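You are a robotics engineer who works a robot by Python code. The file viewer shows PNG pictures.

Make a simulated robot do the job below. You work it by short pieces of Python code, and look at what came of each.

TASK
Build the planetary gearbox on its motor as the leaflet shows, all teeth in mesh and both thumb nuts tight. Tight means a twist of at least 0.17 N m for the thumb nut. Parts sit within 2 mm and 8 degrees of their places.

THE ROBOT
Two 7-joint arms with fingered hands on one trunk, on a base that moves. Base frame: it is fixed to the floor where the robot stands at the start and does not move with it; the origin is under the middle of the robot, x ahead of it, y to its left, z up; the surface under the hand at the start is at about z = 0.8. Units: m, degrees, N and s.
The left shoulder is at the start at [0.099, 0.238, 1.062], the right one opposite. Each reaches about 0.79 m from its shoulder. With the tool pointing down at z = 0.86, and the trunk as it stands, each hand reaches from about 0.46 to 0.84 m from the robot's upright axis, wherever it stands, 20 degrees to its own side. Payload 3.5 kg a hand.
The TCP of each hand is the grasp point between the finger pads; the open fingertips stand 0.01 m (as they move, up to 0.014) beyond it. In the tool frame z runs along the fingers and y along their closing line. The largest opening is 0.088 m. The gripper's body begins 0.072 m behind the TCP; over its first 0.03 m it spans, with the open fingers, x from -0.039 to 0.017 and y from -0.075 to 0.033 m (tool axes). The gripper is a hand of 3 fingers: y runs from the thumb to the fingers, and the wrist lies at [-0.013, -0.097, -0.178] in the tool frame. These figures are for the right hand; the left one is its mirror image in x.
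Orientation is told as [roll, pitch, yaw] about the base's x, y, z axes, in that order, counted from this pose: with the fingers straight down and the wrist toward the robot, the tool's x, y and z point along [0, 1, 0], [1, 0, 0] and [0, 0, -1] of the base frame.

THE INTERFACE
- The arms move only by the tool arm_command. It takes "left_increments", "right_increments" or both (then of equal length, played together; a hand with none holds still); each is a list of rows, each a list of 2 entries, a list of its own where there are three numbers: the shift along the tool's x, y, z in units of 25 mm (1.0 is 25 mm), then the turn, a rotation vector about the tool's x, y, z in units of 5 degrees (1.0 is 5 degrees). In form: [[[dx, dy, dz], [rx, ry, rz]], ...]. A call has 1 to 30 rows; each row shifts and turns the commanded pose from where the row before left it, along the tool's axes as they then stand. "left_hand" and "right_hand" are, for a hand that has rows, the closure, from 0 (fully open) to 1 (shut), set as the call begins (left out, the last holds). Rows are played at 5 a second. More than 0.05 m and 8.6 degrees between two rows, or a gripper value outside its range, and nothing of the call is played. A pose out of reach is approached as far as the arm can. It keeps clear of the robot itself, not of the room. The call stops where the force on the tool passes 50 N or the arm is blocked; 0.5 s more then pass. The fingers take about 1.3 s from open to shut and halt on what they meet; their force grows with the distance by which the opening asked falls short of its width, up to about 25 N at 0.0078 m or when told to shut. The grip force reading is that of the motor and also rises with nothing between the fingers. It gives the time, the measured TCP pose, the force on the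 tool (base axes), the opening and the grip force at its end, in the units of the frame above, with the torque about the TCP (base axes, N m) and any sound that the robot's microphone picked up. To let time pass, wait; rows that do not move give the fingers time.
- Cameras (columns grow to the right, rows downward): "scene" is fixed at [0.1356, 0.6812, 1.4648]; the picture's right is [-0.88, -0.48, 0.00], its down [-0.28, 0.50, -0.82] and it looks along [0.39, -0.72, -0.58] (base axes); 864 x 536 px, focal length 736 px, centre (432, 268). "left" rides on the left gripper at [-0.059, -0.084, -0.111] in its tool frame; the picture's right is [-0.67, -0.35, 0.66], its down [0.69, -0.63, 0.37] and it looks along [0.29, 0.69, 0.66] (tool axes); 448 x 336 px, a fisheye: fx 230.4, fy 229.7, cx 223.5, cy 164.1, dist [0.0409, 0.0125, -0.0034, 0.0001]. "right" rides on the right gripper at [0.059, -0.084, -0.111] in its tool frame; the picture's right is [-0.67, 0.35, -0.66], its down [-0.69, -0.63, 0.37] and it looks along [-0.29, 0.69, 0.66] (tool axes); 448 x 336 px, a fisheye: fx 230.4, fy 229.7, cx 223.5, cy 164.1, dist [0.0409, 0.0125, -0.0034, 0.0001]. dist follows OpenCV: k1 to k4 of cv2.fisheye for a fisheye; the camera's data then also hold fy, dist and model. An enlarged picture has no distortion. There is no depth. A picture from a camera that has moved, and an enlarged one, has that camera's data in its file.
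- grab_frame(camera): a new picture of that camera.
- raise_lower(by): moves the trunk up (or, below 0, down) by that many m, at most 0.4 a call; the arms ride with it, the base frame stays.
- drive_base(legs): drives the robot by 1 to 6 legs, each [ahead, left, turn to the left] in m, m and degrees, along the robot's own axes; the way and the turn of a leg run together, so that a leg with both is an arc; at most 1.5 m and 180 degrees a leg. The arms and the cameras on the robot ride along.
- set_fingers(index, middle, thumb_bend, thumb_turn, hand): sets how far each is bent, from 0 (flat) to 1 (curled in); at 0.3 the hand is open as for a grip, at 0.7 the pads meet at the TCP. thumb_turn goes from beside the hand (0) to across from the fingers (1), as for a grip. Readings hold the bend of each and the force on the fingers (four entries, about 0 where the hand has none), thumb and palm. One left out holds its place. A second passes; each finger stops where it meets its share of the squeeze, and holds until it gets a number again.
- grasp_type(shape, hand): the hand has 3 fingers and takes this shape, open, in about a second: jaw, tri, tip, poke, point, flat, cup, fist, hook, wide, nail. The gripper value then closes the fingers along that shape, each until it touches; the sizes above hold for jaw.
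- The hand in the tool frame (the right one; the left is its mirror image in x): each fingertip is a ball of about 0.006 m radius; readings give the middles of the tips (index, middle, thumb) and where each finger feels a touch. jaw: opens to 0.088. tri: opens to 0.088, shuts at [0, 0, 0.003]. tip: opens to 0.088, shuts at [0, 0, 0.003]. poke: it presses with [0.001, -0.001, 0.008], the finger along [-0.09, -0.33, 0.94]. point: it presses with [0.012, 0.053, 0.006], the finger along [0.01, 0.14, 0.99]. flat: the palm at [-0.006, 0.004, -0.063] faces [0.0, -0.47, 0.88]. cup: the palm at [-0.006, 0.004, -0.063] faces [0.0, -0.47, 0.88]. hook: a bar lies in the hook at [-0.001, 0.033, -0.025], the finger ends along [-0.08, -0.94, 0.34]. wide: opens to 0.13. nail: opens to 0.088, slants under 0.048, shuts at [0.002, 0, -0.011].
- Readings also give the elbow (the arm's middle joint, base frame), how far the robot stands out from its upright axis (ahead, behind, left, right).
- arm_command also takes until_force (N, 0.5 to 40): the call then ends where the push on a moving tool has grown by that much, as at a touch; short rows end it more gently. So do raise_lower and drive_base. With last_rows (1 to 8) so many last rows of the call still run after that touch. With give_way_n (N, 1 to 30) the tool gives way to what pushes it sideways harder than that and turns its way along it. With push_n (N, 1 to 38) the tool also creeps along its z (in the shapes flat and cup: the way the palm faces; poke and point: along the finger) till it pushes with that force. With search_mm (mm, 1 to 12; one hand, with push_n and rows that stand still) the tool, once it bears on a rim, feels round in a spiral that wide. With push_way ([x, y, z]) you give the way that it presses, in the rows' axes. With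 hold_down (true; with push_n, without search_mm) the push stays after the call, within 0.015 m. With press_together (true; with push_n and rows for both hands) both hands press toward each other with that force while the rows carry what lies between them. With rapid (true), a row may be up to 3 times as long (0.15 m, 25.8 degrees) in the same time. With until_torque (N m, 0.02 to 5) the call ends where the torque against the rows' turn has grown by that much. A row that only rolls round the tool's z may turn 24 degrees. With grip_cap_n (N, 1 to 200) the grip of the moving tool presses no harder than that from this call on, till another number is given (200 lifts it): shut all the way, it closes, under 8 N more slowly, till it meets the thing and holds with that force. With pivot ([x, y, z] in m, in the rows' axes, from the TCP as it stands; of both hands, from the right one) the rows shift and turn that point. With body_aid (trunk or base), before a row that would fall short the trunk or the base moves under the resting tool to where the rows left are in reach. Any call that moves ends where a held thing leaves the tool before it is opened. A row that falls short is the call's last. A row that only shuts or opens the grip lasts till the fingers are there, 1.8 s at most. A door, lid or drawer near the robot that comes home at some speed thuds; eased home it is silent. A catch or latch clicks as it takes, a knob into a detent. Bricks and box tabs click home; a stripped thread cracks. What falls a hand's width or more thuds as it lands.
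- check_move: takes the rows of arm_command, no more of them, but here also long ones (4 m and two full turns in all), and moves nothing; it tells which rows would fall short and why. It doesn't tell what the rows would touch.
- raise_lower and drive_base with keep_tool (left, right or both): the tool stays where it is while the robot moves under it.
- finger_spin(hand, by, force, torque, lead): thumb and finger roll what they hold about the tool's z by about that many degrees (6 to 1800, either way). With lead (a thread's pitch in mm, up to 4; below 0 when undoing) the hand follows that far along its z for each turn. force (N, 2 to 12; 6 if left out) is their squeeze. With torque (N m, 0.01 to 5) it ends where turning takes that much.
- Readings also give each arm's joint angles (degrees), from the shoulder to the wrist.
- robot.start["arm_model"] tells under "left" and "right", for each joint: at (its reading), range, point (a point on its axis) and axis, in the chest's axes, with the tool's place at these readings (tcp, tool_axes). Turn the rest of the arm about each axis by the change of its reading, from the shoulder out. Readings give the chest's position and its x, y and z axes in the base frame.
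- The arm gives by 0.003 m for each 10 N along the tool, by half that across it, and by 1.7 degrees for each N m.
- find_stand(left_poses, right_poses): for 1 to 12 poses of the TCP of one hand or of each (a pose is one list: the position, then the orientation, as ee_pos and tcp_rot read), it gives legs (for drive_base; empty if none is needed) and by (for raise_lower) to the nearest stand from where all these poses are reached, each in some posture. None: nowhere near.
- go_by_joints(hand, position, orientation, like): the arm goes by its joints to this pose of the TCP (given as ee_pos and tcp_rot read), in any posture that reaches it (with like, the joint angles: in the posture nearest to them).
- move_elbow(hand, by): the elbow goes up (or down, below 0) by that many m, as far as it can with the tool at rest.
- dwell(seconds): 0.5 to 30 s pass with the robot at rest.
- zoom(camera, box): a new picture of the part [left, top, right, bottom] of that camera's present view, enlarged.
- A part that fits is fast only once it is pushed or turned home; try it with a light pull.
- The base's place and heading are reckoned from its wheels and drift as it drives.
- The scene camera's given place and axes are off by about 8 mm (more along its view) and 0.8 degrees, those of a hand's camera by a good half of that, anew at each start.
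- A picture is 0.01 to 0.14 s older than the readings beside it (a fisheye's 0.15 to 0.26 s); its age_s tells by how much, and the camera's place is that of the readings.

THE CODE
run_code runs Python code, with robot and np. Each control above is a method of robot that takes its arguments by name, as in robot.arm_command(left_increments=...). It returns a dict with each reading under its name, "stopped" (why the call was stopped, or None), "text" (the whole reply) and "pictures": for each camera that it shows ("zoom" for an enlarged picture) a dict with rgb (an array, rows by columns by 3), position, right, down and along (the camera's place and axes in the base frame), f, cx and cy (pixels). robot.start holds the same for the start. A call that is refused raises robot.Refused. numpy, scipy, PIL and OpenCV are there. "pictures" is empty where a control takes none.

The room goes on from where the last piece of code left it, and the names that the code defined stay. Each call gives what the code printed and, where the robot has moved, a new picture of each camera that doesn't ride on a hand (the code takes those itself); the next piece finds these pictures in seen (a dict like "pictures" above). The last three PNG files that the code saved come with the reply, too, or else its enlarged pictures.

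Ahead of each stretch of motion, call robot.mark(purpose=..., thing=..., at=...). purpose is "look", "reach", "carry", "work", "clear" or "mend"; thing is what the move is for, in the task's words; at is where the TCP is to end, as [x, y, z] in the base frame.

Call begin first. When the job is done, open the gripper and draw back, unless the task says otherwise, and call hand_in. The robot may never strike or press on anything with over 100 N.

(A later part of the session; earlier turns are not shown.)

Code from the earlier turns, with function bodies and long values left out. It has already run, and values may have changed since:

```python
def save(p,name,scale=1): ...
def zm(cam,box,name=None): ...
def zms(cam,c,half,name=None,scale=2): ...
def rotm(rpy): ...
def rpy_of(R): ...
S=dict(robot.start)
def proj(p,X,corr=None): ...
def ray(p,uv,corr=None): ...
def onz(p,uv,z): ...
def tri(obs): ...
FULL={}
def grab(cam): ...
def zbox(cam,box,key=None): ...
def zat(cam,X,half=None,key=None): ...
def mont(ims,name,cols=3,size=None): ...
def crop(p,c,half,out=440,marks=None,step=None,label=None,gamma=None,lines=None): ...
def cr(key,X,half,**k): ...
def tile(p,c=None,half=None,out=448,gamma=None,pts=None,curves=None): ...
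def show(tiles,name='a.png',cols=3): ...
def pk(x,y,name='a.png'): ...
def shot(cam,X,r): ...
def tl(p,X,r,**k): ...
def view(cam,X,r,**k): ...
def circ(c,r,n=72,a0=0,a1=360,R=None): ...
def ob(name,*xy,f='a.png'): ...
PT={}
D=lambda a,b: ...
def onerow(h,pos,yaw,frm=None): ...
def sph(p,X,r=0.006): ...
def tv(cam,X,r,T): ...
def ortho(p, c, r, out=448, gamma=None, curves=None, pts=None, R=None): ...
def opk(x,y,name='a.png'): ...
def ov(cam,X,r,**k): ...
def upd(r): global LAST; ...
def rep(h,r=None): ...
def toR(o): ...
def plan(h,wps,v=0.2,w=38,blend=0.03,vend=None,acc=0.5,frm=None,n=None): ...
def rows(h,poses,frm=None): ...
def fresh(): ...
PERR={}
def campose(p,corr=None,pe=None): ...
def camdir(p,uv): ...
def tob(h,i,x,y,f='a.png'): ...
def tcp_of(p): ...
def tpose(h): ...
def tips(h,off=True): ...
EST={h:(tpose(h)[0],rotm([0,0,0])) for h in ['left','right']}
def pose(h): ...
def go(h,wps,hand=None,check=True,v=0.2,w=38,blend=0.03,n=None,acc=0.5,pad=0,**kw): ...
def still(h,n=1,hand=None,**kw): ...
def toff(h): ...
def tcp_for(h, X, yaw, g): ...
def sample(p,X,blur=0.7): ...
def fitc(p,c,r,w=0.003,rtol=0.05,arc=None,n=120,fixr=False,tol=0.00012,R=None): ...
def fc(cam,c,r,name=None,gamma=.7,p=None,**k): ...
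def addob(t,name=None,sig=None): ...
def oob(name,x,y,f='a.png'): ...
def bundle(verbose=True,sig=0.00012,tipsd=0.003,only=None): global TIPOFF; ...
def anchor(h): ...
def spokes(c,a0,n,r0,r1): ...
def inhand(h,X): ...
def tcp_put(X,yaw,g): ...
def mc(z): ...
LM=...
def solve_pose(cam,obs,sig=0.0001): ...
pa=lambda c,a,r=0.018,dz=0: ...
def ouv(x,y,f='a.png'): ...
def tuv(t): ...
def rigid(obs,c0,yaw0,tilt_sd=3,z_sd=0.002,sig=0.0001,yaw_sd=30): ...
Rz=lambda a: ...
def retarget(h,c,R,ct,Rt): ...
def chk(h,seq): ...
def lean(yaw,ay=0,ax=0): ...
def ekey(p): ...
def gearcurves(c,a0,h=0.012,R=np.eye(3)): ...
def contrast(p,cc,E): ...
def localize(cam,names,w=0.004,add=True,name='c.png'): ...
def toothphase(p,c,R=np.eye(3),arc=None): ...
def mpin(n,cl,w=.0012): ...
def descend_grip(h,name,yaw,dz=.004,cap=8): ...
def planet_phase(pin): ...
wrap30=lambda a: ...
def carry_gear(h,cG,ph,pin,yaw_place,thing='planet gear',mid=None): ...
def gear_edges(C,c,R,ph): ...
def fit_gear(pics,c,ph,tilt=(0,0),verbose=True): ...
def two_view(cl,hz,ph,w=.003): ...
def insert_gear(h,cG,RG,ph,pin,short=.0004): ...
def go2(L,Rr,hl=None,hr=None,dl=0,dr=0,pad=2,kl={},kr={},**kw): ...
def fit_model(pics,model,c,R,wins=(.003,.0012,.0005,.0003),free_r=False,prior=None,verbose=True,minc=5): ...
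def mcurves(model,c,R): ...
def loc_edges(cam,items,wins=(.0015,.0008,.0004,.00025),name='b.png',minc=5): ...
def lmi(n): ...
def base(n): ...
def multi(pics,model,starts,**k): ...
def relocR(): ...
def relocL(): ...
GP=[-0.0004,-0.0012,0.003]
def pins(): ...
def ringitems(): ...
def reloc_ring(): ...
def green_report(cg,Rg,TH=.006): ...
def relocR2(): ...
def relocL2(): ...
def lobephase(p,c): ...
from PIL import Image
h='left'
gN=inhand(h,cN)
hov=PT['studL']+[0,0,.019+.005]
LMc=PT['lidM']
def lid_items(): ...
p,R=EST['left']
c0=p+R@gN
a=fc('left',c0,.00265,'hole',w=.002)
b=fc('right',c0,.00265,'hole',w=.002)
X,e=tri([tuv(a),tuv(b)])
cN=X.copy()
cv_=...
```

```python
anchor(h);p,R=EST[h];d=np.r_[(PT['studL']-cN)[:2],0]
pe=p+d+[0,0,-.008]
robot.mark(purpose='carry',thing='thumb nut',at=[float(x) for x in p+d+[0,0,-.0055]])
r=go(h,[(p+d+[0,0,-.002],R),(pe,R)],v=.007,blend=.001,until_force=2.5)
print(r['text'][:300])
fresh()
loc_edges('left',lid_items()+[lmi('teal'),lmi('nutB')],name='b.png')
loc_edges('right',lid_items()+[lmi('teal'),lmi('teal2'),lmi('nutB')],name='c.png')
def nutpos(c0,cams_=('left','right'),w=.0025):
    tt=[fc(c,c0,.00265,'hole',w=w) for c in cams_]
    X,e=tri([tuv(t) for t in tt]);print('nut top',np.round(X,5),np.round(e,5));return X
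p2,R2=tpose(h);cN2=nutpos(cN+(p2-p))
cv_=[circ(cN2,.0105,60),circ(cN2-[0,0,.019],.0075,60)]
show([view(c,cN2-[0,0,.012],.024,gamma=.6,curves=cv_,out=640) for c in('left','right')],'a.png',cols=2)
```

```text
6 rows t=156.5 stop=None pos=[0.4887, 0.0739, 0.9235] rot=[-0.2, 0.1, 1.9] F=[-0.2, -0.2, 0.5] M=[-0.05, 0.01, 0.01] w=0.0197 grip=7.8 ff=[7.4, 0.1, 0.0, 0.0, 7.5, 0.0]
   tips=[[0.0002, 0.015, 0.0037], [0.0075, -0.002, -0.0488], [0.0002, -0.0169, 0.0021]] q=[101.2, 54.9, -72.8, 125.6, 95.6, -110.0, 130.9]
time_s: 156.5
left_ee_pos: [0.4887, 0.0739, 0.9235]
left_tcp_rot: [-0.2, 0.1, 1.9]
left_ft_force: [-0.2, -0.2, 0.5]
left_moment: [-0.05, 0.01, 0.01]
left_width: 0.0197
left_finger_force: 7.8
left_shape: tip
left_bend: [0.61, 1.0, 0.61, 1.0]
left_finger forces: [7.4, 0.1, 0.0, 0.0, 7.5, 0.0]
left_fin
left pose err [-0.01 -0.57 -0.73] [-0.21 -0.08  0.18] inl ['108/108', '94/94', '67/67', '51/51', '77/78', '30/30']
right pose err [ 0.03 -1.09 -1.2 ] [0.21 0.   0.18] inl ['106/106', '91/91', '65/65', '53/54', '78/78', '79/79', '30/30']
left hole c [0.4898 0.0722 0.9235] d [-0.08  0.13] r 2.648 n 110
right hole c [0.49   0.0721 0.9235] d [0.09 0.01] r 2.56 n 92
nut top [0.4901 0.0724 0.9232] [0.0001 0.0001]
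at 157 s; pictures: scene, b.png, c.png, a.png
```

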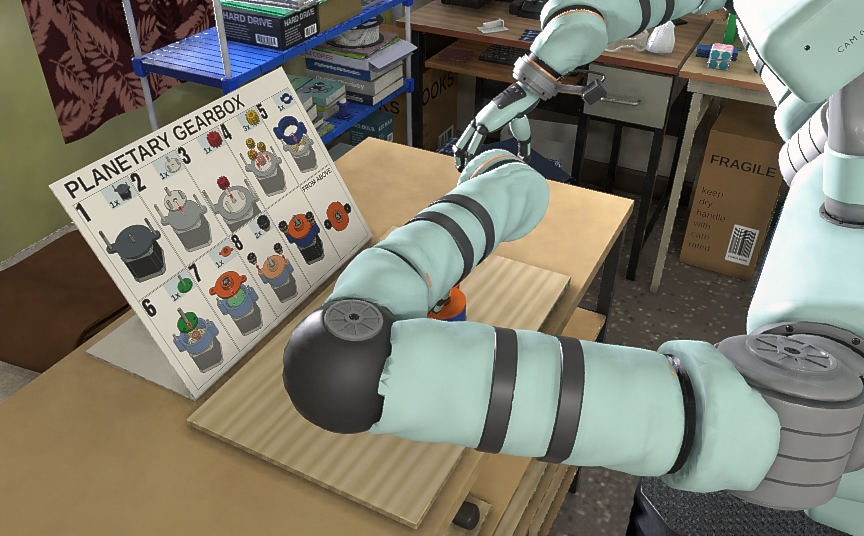

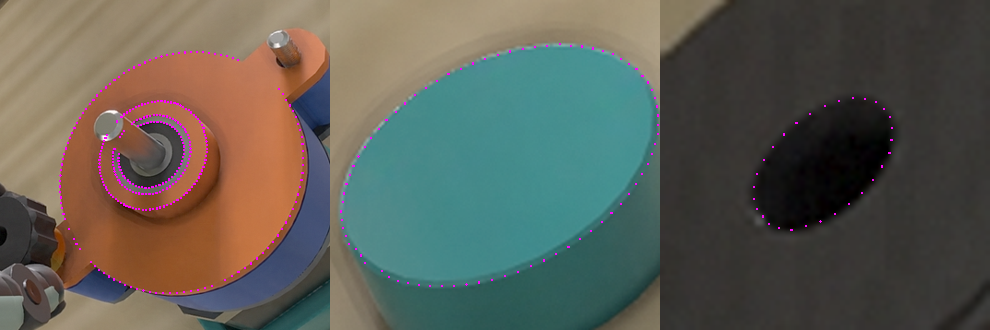

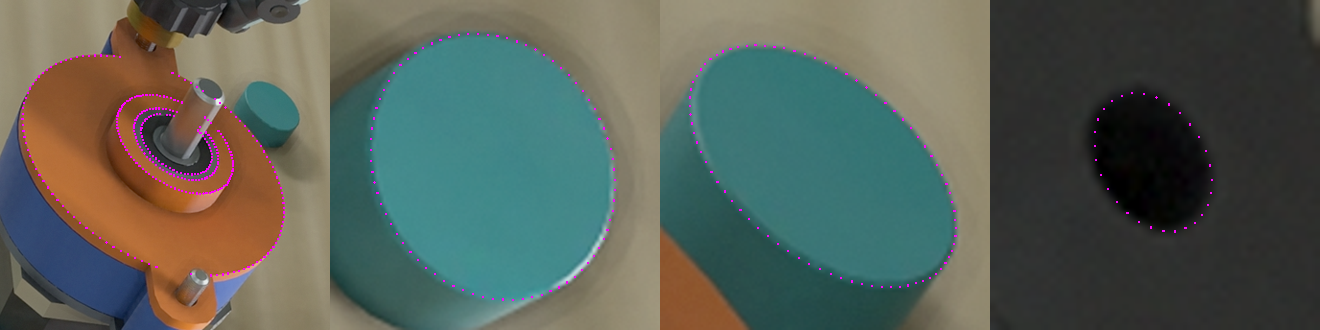

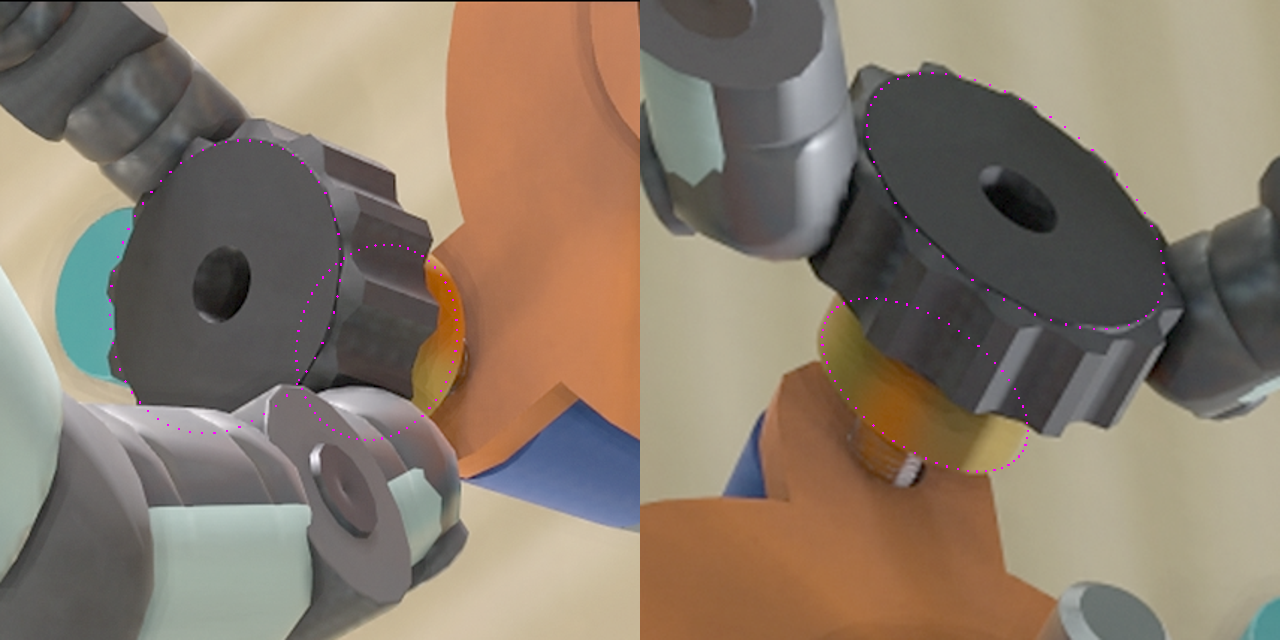

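```python
anchor(h);p,R=EST[h];d=np.r_[(PT['studL']-cN2)[:2]*.7,0]
pe=p+d+[0,0,-.007]
r=go(h,[(p+d+[0,0,-.002],R),(pe,R)],v=.005,blend=.001,until_force=2.5)
print(r['text'][:300])
fresh()
loc_edges('left',lid_items()+[lmi('teal'),lmi('nutB')],name='b.png')
p2,R2=tpose(h);cN3=nutpos(cN2+(p2-p))
cv_=[circ(cN3,.0105,60),circ(cN3-[0,0,.019],.0075,60)]
show([view(c,cN3-[0,0,.012],.024,gamma=.6,curves=cv_,out=640) for c in('left','right')],'a.png',cols=2)
```

```text
8 rows t=158.6 stop=stopped in row 8 (left hand): the force on the tool changed by as much as was asked; the commanded pose now lies on the row's line, as far along as the tool got pos=[0.4905, 0.0729, 0.92] rot=[-0.2, 0.1, 1.9] F=[1.6, -1.1, 1.4] M=[0.0, -0.02, -0.02] w=0.0188 grip=7.7 ff=[8.0, 0.0, 0.0, 0.1, 7.0, 0.0]
   tips=[[0.0002, 0.015, 0.0037], [0.0075, -0.002, -0.0488], [0.0, -0.0174, 0.0028]] q=[100.9, 54.6, -73.1, 125.7, 94.9, -109.9, 131.3]
EST from reading
time_s: 158.6
left_ee_pos: [0.4905, 0.0729, 0.92]
left_tcp_rot: [-0.2, 0.1, 1.9]
left_ft_force: [1.6, -1.1, 1.4]
left_moment: [0.0, -0.02, -0.02]
left_width: 0.0188
left_finger_force: 7.7
left_shape: tip
left_bend: [0.61, 1.0, 0.61, 1.0]
left_finger forces: [8.0, 0.0, 0.0, 0.1, 7.0, 0.0]
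left_finger
left pose err [0.58 0.28 0.98] [-0.07 -0.02  0.11] inl ['111/111', '98/99', '64/64', '51/51', '76/78', '30/30']
left hole c [0.489  0.0713 0.9188] d [-0.68 -0.28] r 2.737 n 109
right hole c [0.489  0.0717 0.9188] d [-0.7   0.09] r 2.748 n 109
nut top [0.4887 0.0711 0.9193] [0. 0.]
at 159 s; pictures: scene, b.png, a.png
```

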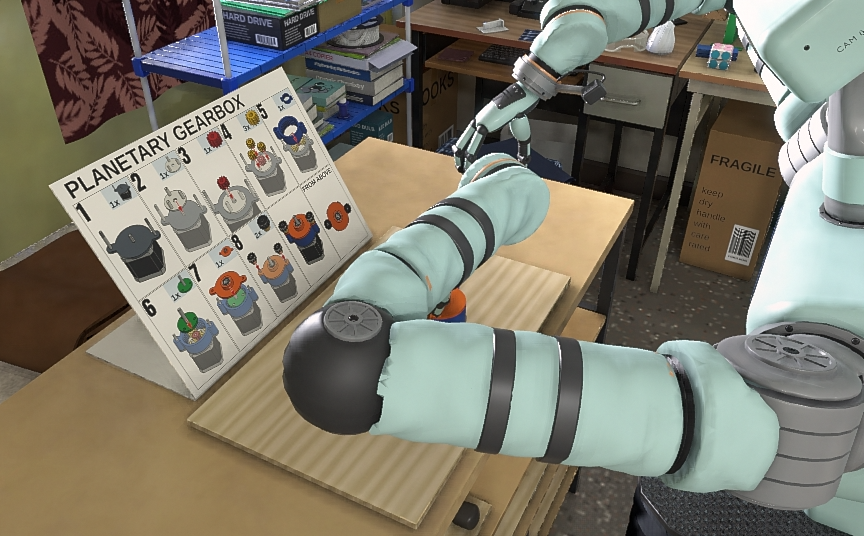

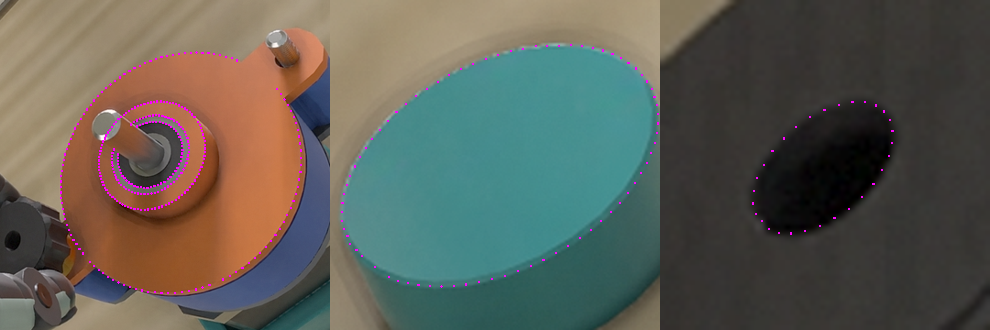

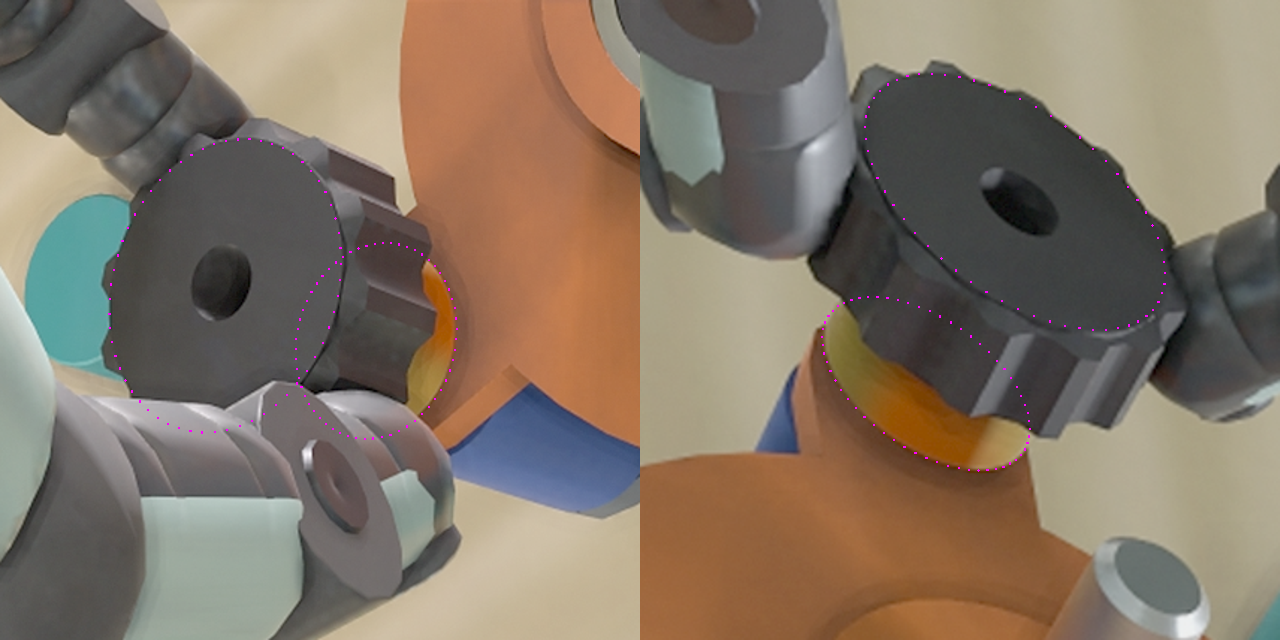

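```python
print(LAST['text'])
print('hand-predicted nut top',p2+R2@gN,'stud',PT['studL'])
T=tips('left');print(T,(T[0]+T[2])/2)
NUT=[([0,0,0],.00265,None),([0,0,0],.0105,None),([0,0,-.019],.0075,None)]
pics=[shot(c,cN3-[0,0,.01],.024) for c in('left','right')]
c_,R_,inl,_=fit_model(pics,NUT,cN3,np.eye(3),wins=(.0008,.0005,.0003),minc=3)
print('bottom',c_+R_@[0,0,-.019])
show([tl(p_,cN3-[0,0,.01],.02,gamma=.6,curves=[i_],out=640) for p_,i_ in zip(pics,inl)],'a.png',cols=2)
```

```text
time_s: 158.6
left_ee_pos: [0.4905, 0.0729, 0.92]
left_tcp_rot: [-0.2, 0.1, 1.9]
left_ft_force: [1.6, -1.1, 1.4]
left_moment: [0.0, -0.02, -0.02]
left_width: 0.0188
left_finger_force: 7.7
left_shape: tip
left_bend: [0.61, 1.0, 0.61, 1.0]
left_finger forces: [8.0, 0.0, 0.0, 0.1, 7.0, 0.0]
left_fingertips: [[0.0002, 0.015, 0.0037], [0.0075, -0.002, -0.0488], [0.0, -0.0174, 0.0028]]
left_touch: [[0.0002, 0.0116, 0.0032], -, [-0.0003, -0.0127, 0.0032]]
left_joint angles: [100.9, 54.6, -73.1, 125.7, 94.9, -109.9, 131.3]
left_elbow: [0.375, 0.368, 1.1112]
right_ee_pos: [0.4982, -0.1378, 0.9995]
right_tcp_rot: [-0.1, 0.0, 44.9]
right_ft_force: [-0.4, -0.4, 0.6]
right_moment: [-0.02, 0.01, 0.0]
right_width: 0.0625
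right_finger_force: 0.1
right_shape: jaw
right_bend: [0.42, 0.42, 0.42, 0.99]
right_finger forces: [0.0, 0.1, 0.0, 0.1, 0.0, 0.0]
right_fingertips: [[0.005, 0.0367, 0.0036], [-0.0094, 0.0368, 0.002], [0.0003, -0.0364, 0.0026]]
right_joint angles: [126.2, 80.6, -96.9, 120.0, -94.6, 54.8, -172.3]
right_elbow: [0.2765, -0.4487, 1.2098]
left joints allow a turn about the tool's z of: [150.0, -80.0]
trunk travel left (down, up): [-0.149, 0.306]
robot x, y, heading: [0.001, 0.0, -0.1]
stands out: [0.553, 0.234, 0.429, 0.521]
chest position: [0.0482, -0.0004, 1.0652]
chest axes: [[0.9689, 0.0001, -0.2474], [0.0, 1.0, 0.0005], [0.2474, -0.0005, 0.9689]]
stopped in row 8 (left hand): the force on the tool changed by as much as was asked; the commanded pose now lies on the row's line, as far along as the tool got
hand-predicted nut top [0.4897 0.0716 0.9181] stud [0.4896 0.0716 0.9076]
[[0.5049 0.0724 0.913 ]
 [0.4876 0.0793 0.9654]
 [0.4725 0.0711 0.9138]] [0.4887 0.0718 0.9134]
fit c [0.4887 0.0709 0.9194] tilt [ 0.9  -0.39] yaw -0.0 inl [(0, 0, 37), (0, 1, 55), (0, 2, 27), (1, 0, 40), (1, 1, 64), (1, 2, 41)] 
bottom [0.4888 0.0712 0.9004]
at 159 s; pictures: a.png
```

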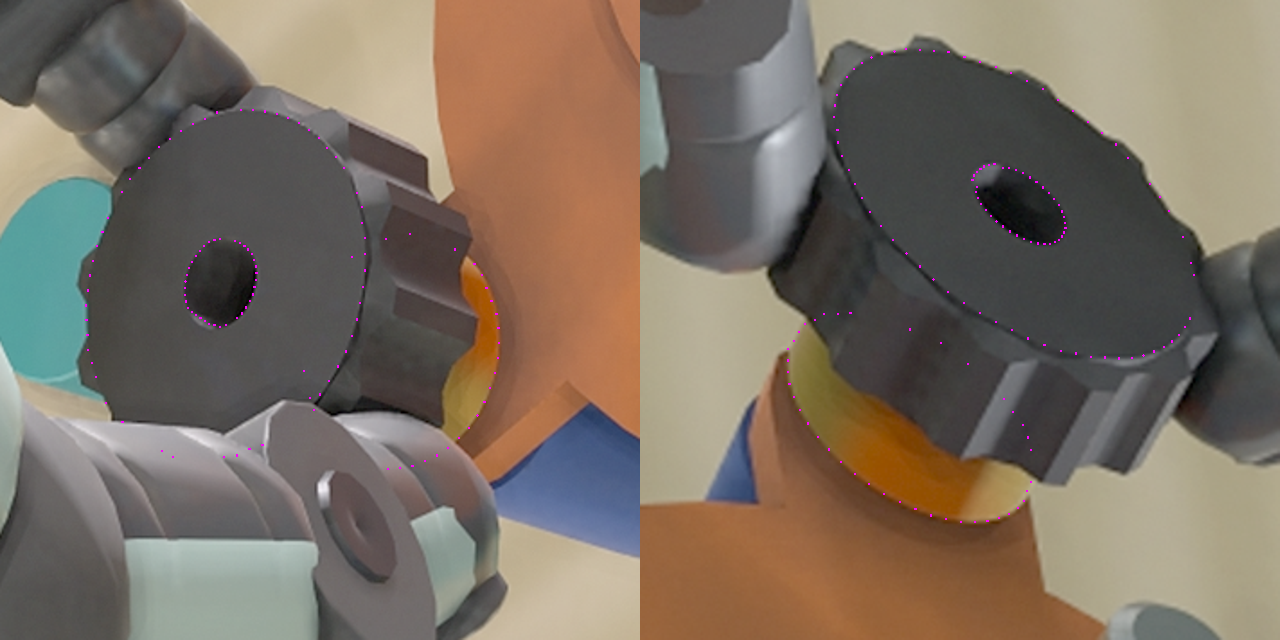

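```python
robot.mark(purpose='work',thing='thumb nut',at=[float(x) for x in np.array(S['left_ee_pos'])-[0,0,.004]])
r=upd(robot.finger_spin(hand='left',by=720,lead=0.8,torque=0.23,force=6))
print(r['text'])
fresh()
loc_edges('left',lid_items()+[lmi('teal'),lmi('nutB')],name='b.png')
cN4=nutpos(cN3-[0,0,.001])
cv_=[circ(cN4,.0105,60),circ(cN4-[0,0,.019],.0075,60)]
show([view(c,cN4-[0,0,.008],.03,gamma=.6,curves=cv_,out=640) for c in('left','right')],'a.png',cols=2)
```

```text
time_s: 200.4
left_ee_pos: [0.4897, 0.0731, 0.9178]
left_tcp_rot: [-0.2, 0.1, 1.9]
left_ft_force: [0.1, 0.0, 0.6]
left_moment: [0.0, -0.02, 0.01]
left_width: 0.0255
left_finger_force: 0.1
left_shape: tip
left_bend: [0.57, 0.95, 0.58, 1.0]
left_finger forces: [0.0, 0.0, 0.0, 0.0, 0.0, 0.1]
left_fingertips: [[-0.0006, 0.0185, 0.0035], [0.0067, -0.0012, -0.043], [-0.0003, -0.0221, 0.003]]
left_joint angles: [100.6, 54.5, -73.2, 125.7, 94.6, -109.8, 131.2]
left_elbow: [0.374, 0.3664, 1.111]
right_ee_pos: [0.4983, -0.1378, 0.9995]
right_tcp_rot: [-0.1, 0.0, 44.9]
right_ft_force: [0.4, 0.3, -0.2]
right_moment: [0.0, 0.03, -0.01]
right_width: 0.0625
right_finger_force: 0.0
right_shape: jaw
right_bend: [0.42, 0.42, 0.42, 0.99]
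right_finger forces: [0.0, 0.1, 0.0, 0.0, 0.0, 0.1]
right_fingertips: [[0.005, 0.0367, 0.0036], [-0.0094, 0.0368, 0.002], [0.0003, -0.0364, 0.0026]]
right_joint angles: [126.2, 80.6, -96.9, 120.0, -94.6, 54.8, -172.3]
right_elbow: [0.2765, -0.4487, 1.2098]
trunk travel left (down, up): [-0.149, 0.306]
robot x, y, heading: [0.001, 0.0, -0.1]
stands out: [0.553, 0.234, 0.43, 0.521]
chest position: [0.0482, -0.0003, 1.0652]
chest axes: [[0.9689, 0.0001, -0.2475], [0.0, 1.0, 0.0004], [0.2475, -0.0004, 0.9689]]
fingers rolled: 719.0
strokes: 21
left pose err [-1.29  0.4   0.25] [-0.26 -0.14  0.19] inl ['112/112', '99/99', '64/64', '51/51', '76/78', '30/30']
left hole c [0.4879 0.0704 0.9183] d [-0.89 -0.69] r 2.695 n 112
right hole c [0.4884 0.0694 0.9183] d [-0.34 -1.64] r 2.721 n 114
nut top [0.4891 0.0713 0.9166] [0.0001 0.0001]
at 200 s; pictures: scene, b.png, a.png
```

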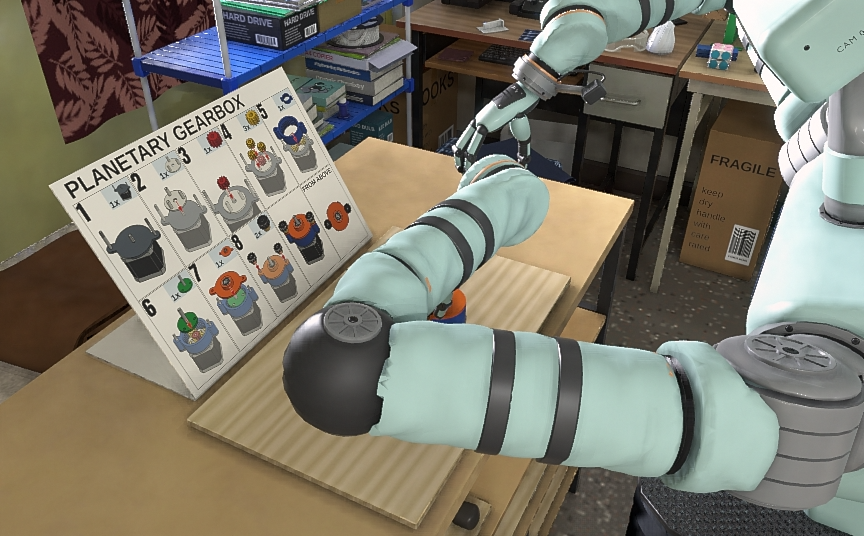

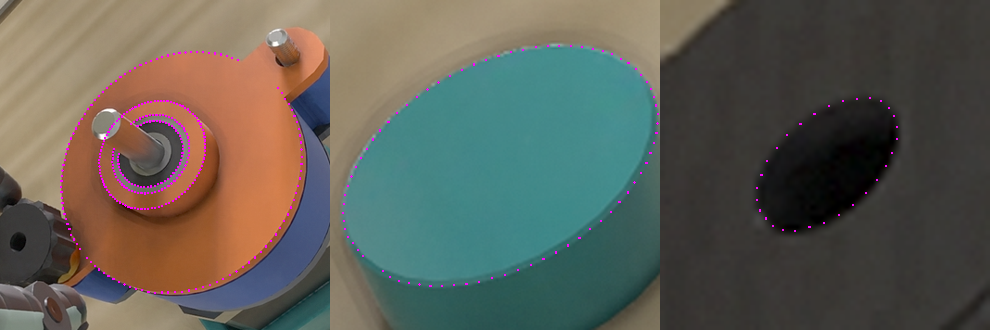

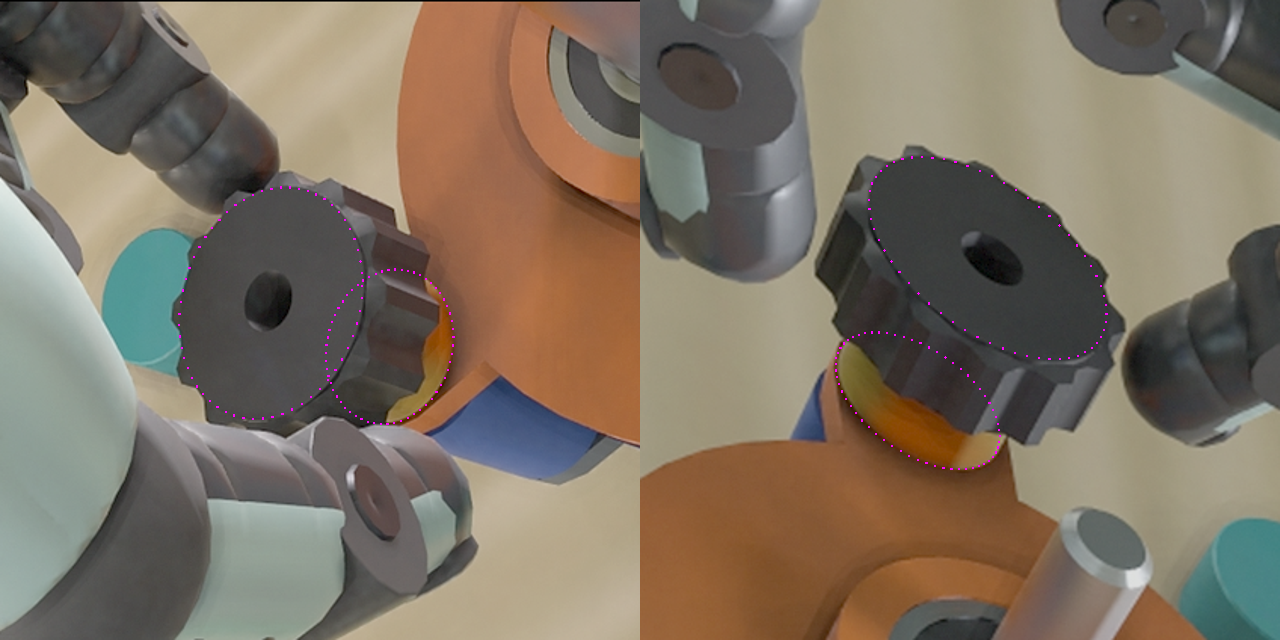

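```python
still('left',1,grip_cap_n=200)
r=upd(robot.finger_spin(hand='left',by=1000,lead=1.0,torque=0.23,force=6))
print(r['text'])
fresh()
loc_edges('left',lid_items()+[lmi('teal'),lmi('nutB')],name='b.png')
cN5=nutpos(cN4-[0,0,.001])
cv_=[circ(cN5,.0105,60),circ(cN5-[0,0,.019],.0075,60)]
show([view(c,cN5-[0,0,.008],.03,gamma=.6,curves=cv_,out=640) for c in('left','right')],'a.png',cols=2)
```

```text
t=201.0 stop=None pos=[0.4898, 0.0731, 0.9179] rot=[-0.2, 0.1, 1.9] F=[-0.2, -0.5, -0.2] M=[0.0, 0.0, 0.01] w=0.027 grip=0.0 ff=[0.0, 0.0, 0.0, 0.0, 0.0, 0.1]
   tips=[[0.0001, 0.0217, 0.0043], [0.007, -0.0029, -0.04], [-0.0003, -0.0221, 0.003]] q=[100.6, 54.5, -73.2, 125.7, 94.6, -109.8, 131.2]
time_s: 275.2
left_ee_pos: [0.4774, 0.0818, 0.9192]
left_tcp_rot: [0.6, -0.6, -105.8]
left_ft_force: [-2.4, 0.1, 0.2]
left_mean force: [-4.42, 0.14, 0.55]
left_moment: [0.0, 0.0, 0.0]
left_width: 0.0009
left_finger_force: 19.8
left_shape: tip
left_bend: [0.7, 1.0, 0.72, 1.0]
left_finger forces: [0.0, 0.1, 0.0, 0.1, 0.0, 0.0]
left_fingertips: [[-0.0004, 0.004, 0.0018], [0.0076, -0.0028, -0.0484], [-0.0063, 0.0042, -0.0004]]
left_joint angles: [81.3, 56.1, -50.8, 102.5, 137.7, -89.1, -18.8]
left_elbow: [0.3493, 0.4035, 1.0389]
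right_ee_pos: [0.498, -0.1373, 0.9997]
right_tcp_rot: [-0.1, 0.0, 44.9]
right_ft_force: [-0.4, 0.0, -0.5]
right_mean force: [0.12, -0.05, -0.04]
right_moment: [0.0, 0.02, 0.01]
right_width: 0.0625
right_finger_force: 0.0
right_shape: jaw
right_bend: [0.42, 0.42, 0.42, 0.99]
right_finger forces: [0.0, 0.1, 0.0, 0.1, 0.0, 0.0]
right_fingertips: [[0.005, 0.0367, 0.0036], [-0.0094, 0.0368, 0.002], [0.0003, -0.0364, 0.0026]]
right_joint angles: [126.2, 80.5, -96.9, 120.0, -94.6, 54.8, -172.3]
right_elbow: [0.2765, -0.4487, 1.2098]
trunk travel left (down, up): [-0.149, 0.306]
robot x, y, heading: [0.001, 0.0, -0.1]
stands out: [0.571, 0.234, 0.476, 0.52]
chest position: [0.0477, 0.0002, 1.0653]
chest axes: [[0.969, 0.0, -0.247], [0.0, 1.0, -0.0001], [0.247, 0.0001, 0.969]]
fingers rolled: 718.0
strokes: 21
stopped: the grip shut on nothing
left pose err [-0.23  0.16  0.24] [-0.49 -0.    0.03] inl ['54/54', '23/23', '22/23', '12/12', '30/30']
left hole c [0.491  0.0709 0.9156] d [ 1.89 -0.45] r 4.861 n 37
right hole c [0.4868 0.0694 0.9156] d [-2.25 -1.92] r 2.859 n 43
nut top [0.4892 0.071  0.915 ] [0.0019 0.0019]
at 275 s; pictures: scene, b.png, a.png
```

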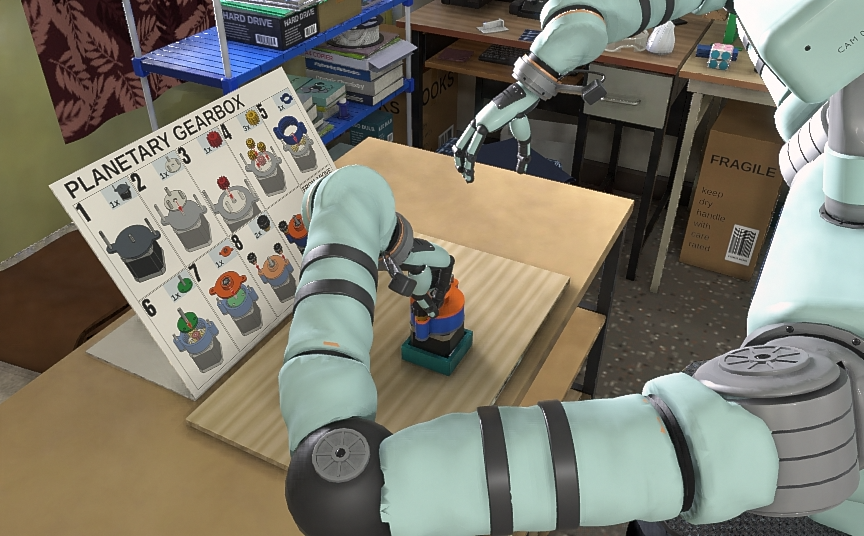

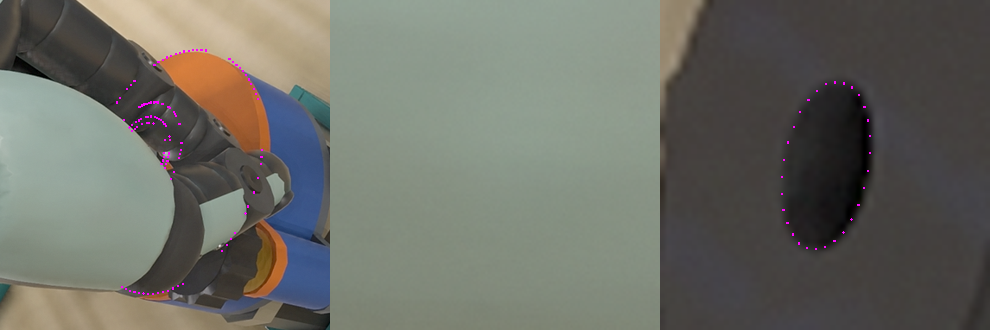

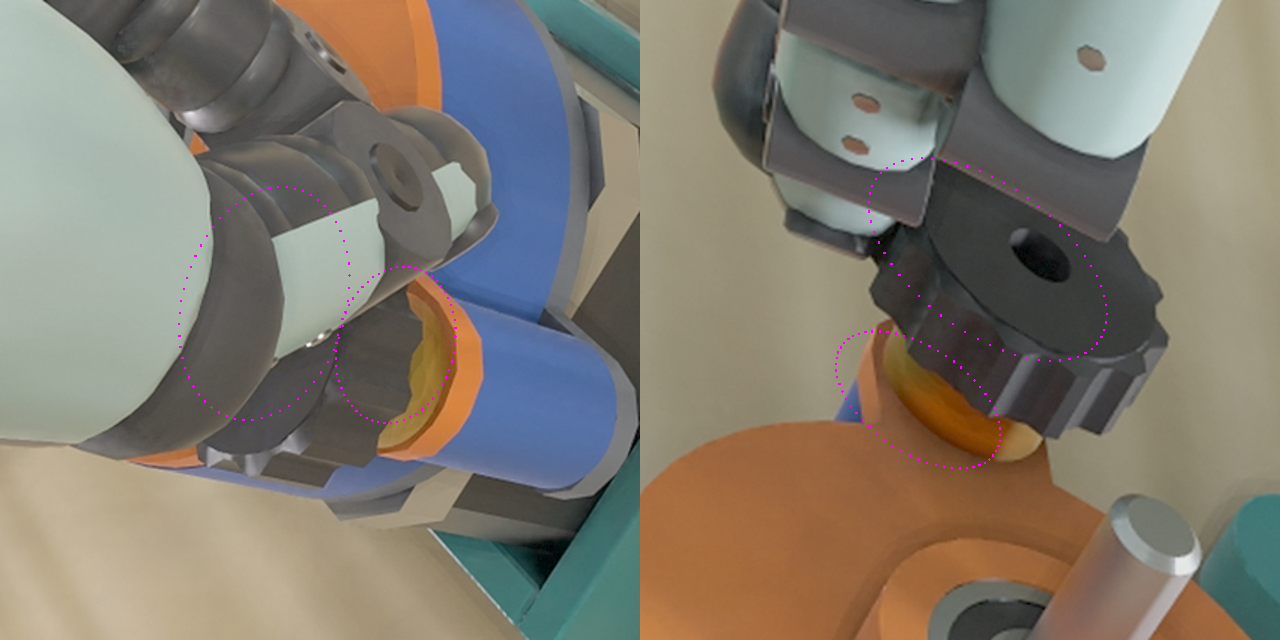

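```python
C0=np.array([.49,.04,.89])
show([view('scene',C0,.09,gamma=.7,out=640),view('right',C0,.09,gamma=.7,out=640)],'a.png',cols=2)
Image.fromarray(FULL['left']['rgb']).resize((896,672)).save('l.png')
Image.fromarray(FULL['right']['rgb']).resize((896,672)).save('r.png')
print(tips('left'))
```

```text
[[0.4761 0.0771 0.9141]
 [0.4853 0.0826 0.9643]
 [0.4703 0.0786 0.9162]]
at 275 s; pictures: a.png, l.png, r.png
```

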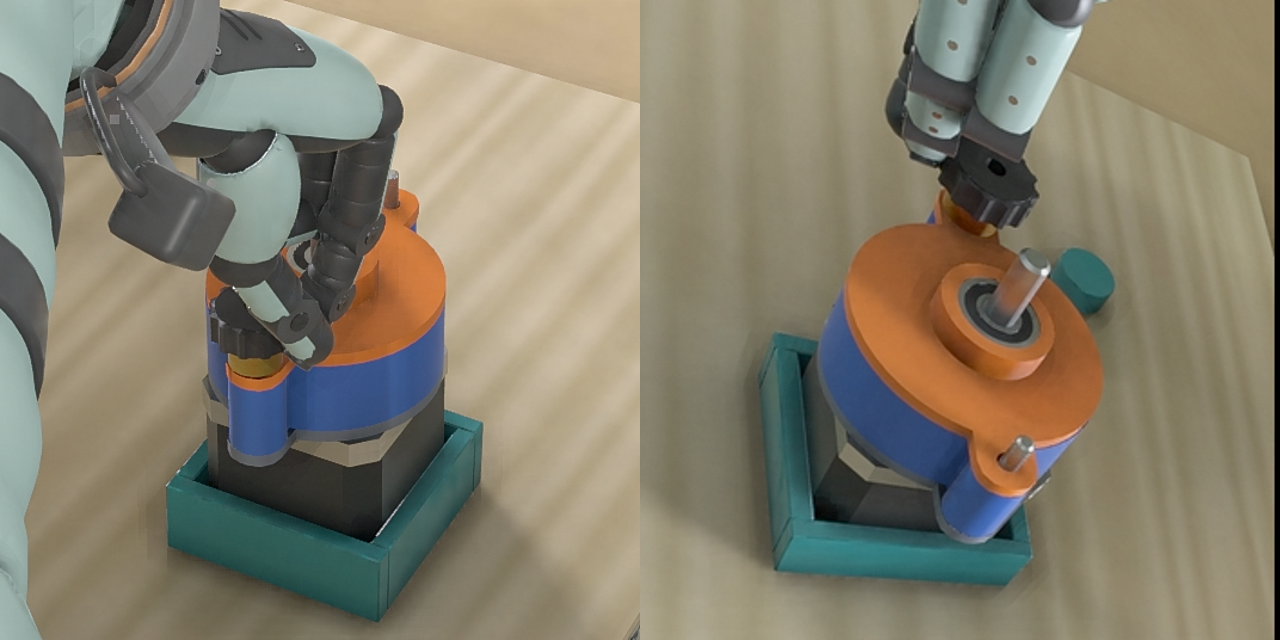

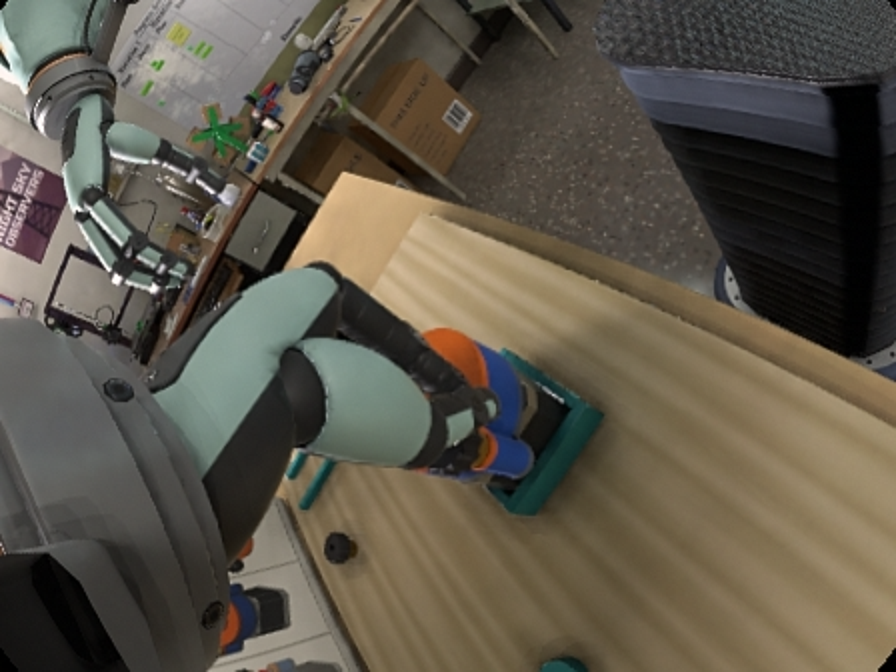

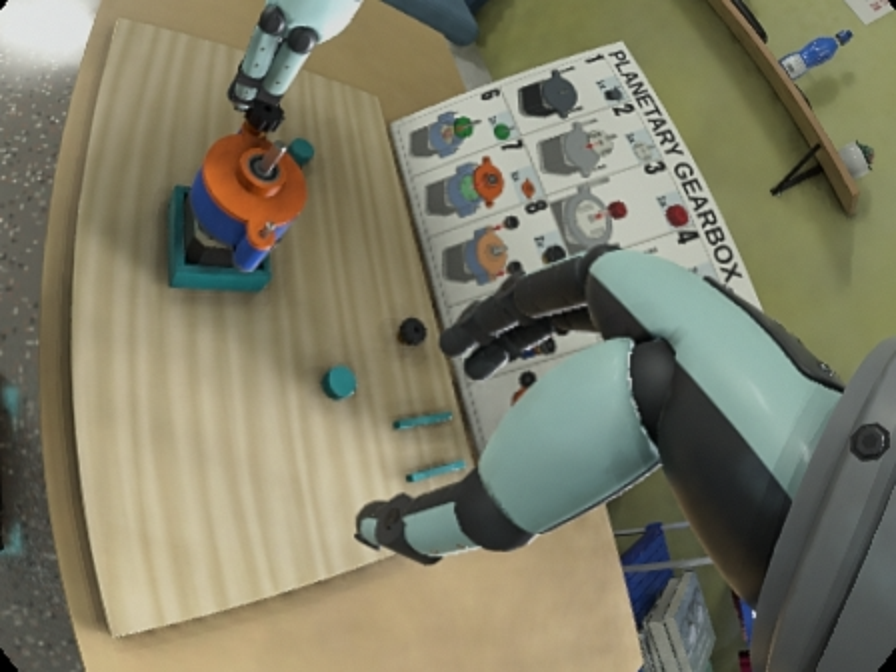

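```python
h='left';PERR.pop(ekey(FULL['left']),None)
p,R=tpose(h);EST[h]=(p,rotm(S['left_tcp_rot']));print(p)
Y3=15
nutL=np.array([.4900,.0718,.9153])
hv=tcp_for(h,nutL+[0,0,.020],Y3,GP);print(hv)
robot.mark(purpose='mend',thing='thumb nut',at=[float(x) for x in hv])
go(h,[(p+[-.007,.003,.002],R),(p+[-.006,.002,.024],-98),(hv,Y3)],v=.08,w=38,blend=.006,hand=0.58,pad=2)
fresh()
show([view('scene',C0,.09,gamma=.7,out=640),view('right',C0,.09,gamma=.7,out=640)],'a.png',cols=2)
Image.fromarray(FULL['left']['rgb']).resize((896,672)).save('l.png')
```

```text
[0.4792 0.0802 0.9182]
[0.4908 0.074  0.9409]
20 rows t=279.7 stop=None pos=[0.4925, 0.0751, 0.9417] rot=[0.1, 0.1, 14.8] F=[-0.6, -0.4, -0.5] M=[0.01, 0.03, 0.0] w=0.0374 grip=0.1 ff=[0.1, 0.0, 0.1, 0.1, 0.0, 0.1]
   tips=[[0.0006, 0.0247, 0.0034], [0.0084, -0.0029, -0.041], [-0.0006, -0.0245, 0.0037]] q=[114.5, 53.1, -83.6, 122.5, 104.9, -111.4, 146.1]
at 280 s; pictures: scene, a.png, l.png
```

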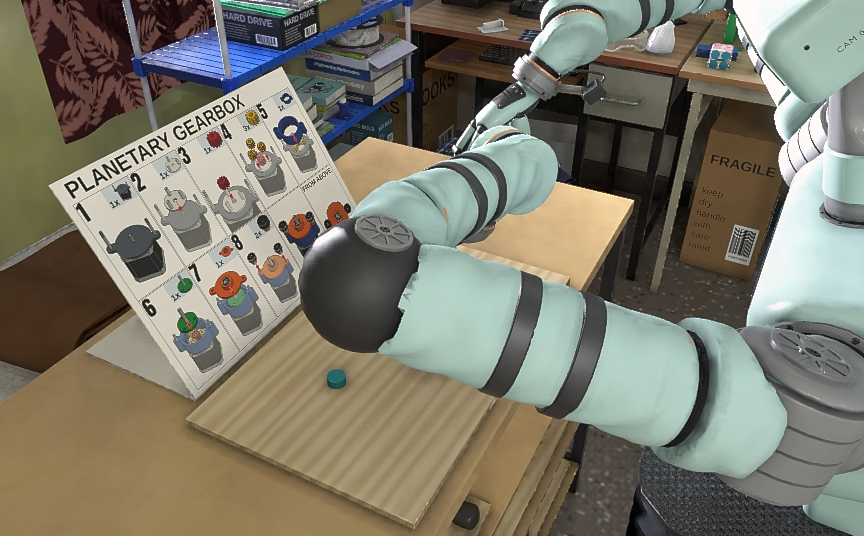

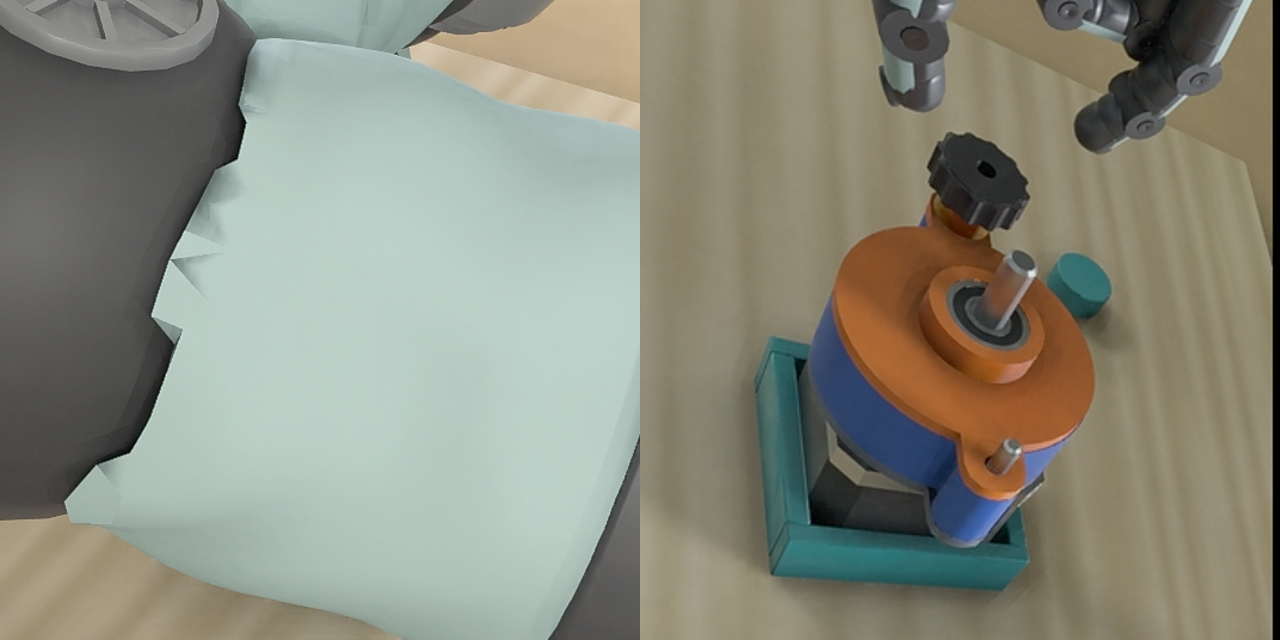

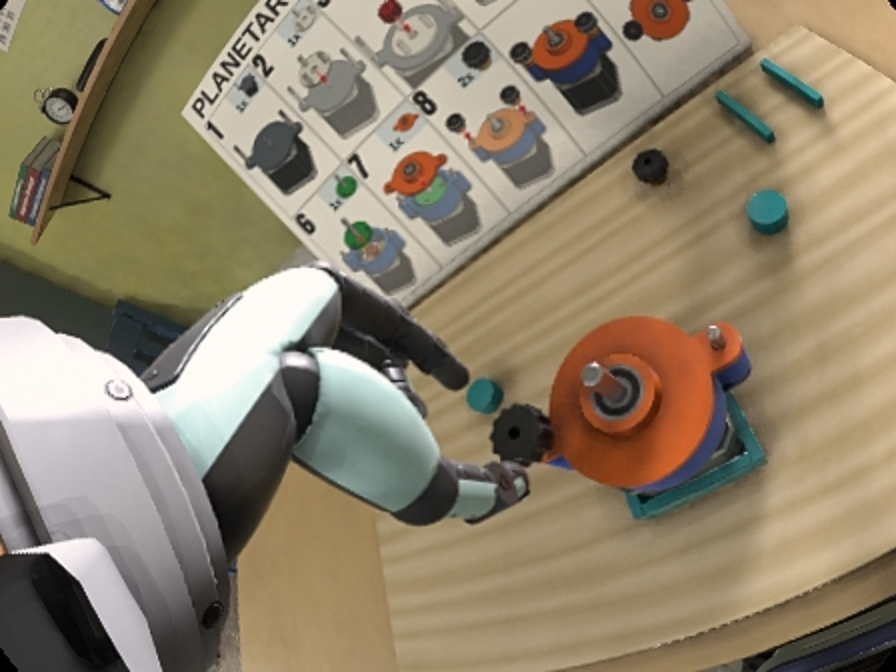

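```python
localize('left',['teal','teal2','nutB','studR'],add=False)
loc_edges('left',lid_items()+[lmi('teal'),lmi('teal2'),lmi('nutB')],name='b.png')
loc_edges('right',lid_items()+[lmi('teal'),lmi('teal2'),lmi('nutB')],name='c.png')
cN5=nutpos(np.array([.4893,.0714,.9155]))
cv_=[circ(cN5,.0105,60),circ(cN5-[0,0,.019],.0075,60)]
show([view(c,cN5-[0,0,.010],.024,gamma=.6,curves=cv_,out=640) for c in('left','right')],'a.png',cols=2)
```

```text
left pose err [-1.86 -0.34  2.93] [0.01 0.28 0.13] sd [0.15 0.12 0.21] res {'teal': 0.17, 'teal2': 0.08, 'nutB': 0.12, 'studR': 0.12}
left pose err [-1.88 -0.35  2.94] [0.01 0.28 0.13] sd [0.15 0.12 0.21] res {'teal': 0.17, 'teal2': 0.08, 'nutB': 0.12, 'studR': 0.12}
left pose err [-1.31 -0.32  2.26] [-0.04  0.27  0.15] inl ['112/112', '93/93', '70/70', '59/59', '78/78', '79/79', '30/30']
right pose err [ 0.05 -1.42 -0.19] [0.12 0.25 0.34] inl ['116/116', '91/91', '65/65', '53/53', '78/78', '79/79', '30/30']
left hole c [0.4908 0.0719 0.9155] d [1.51 0.46] r 2.755 n 110
right hole c [0.4906 0.072  0.9155] d [1.3  0.56] r 2.746 n 108
nut top [0.4906 0.0717 0.9158] [0.0001 0.0001]
at 280 s; pictures: b.png, c.png, a.png
```

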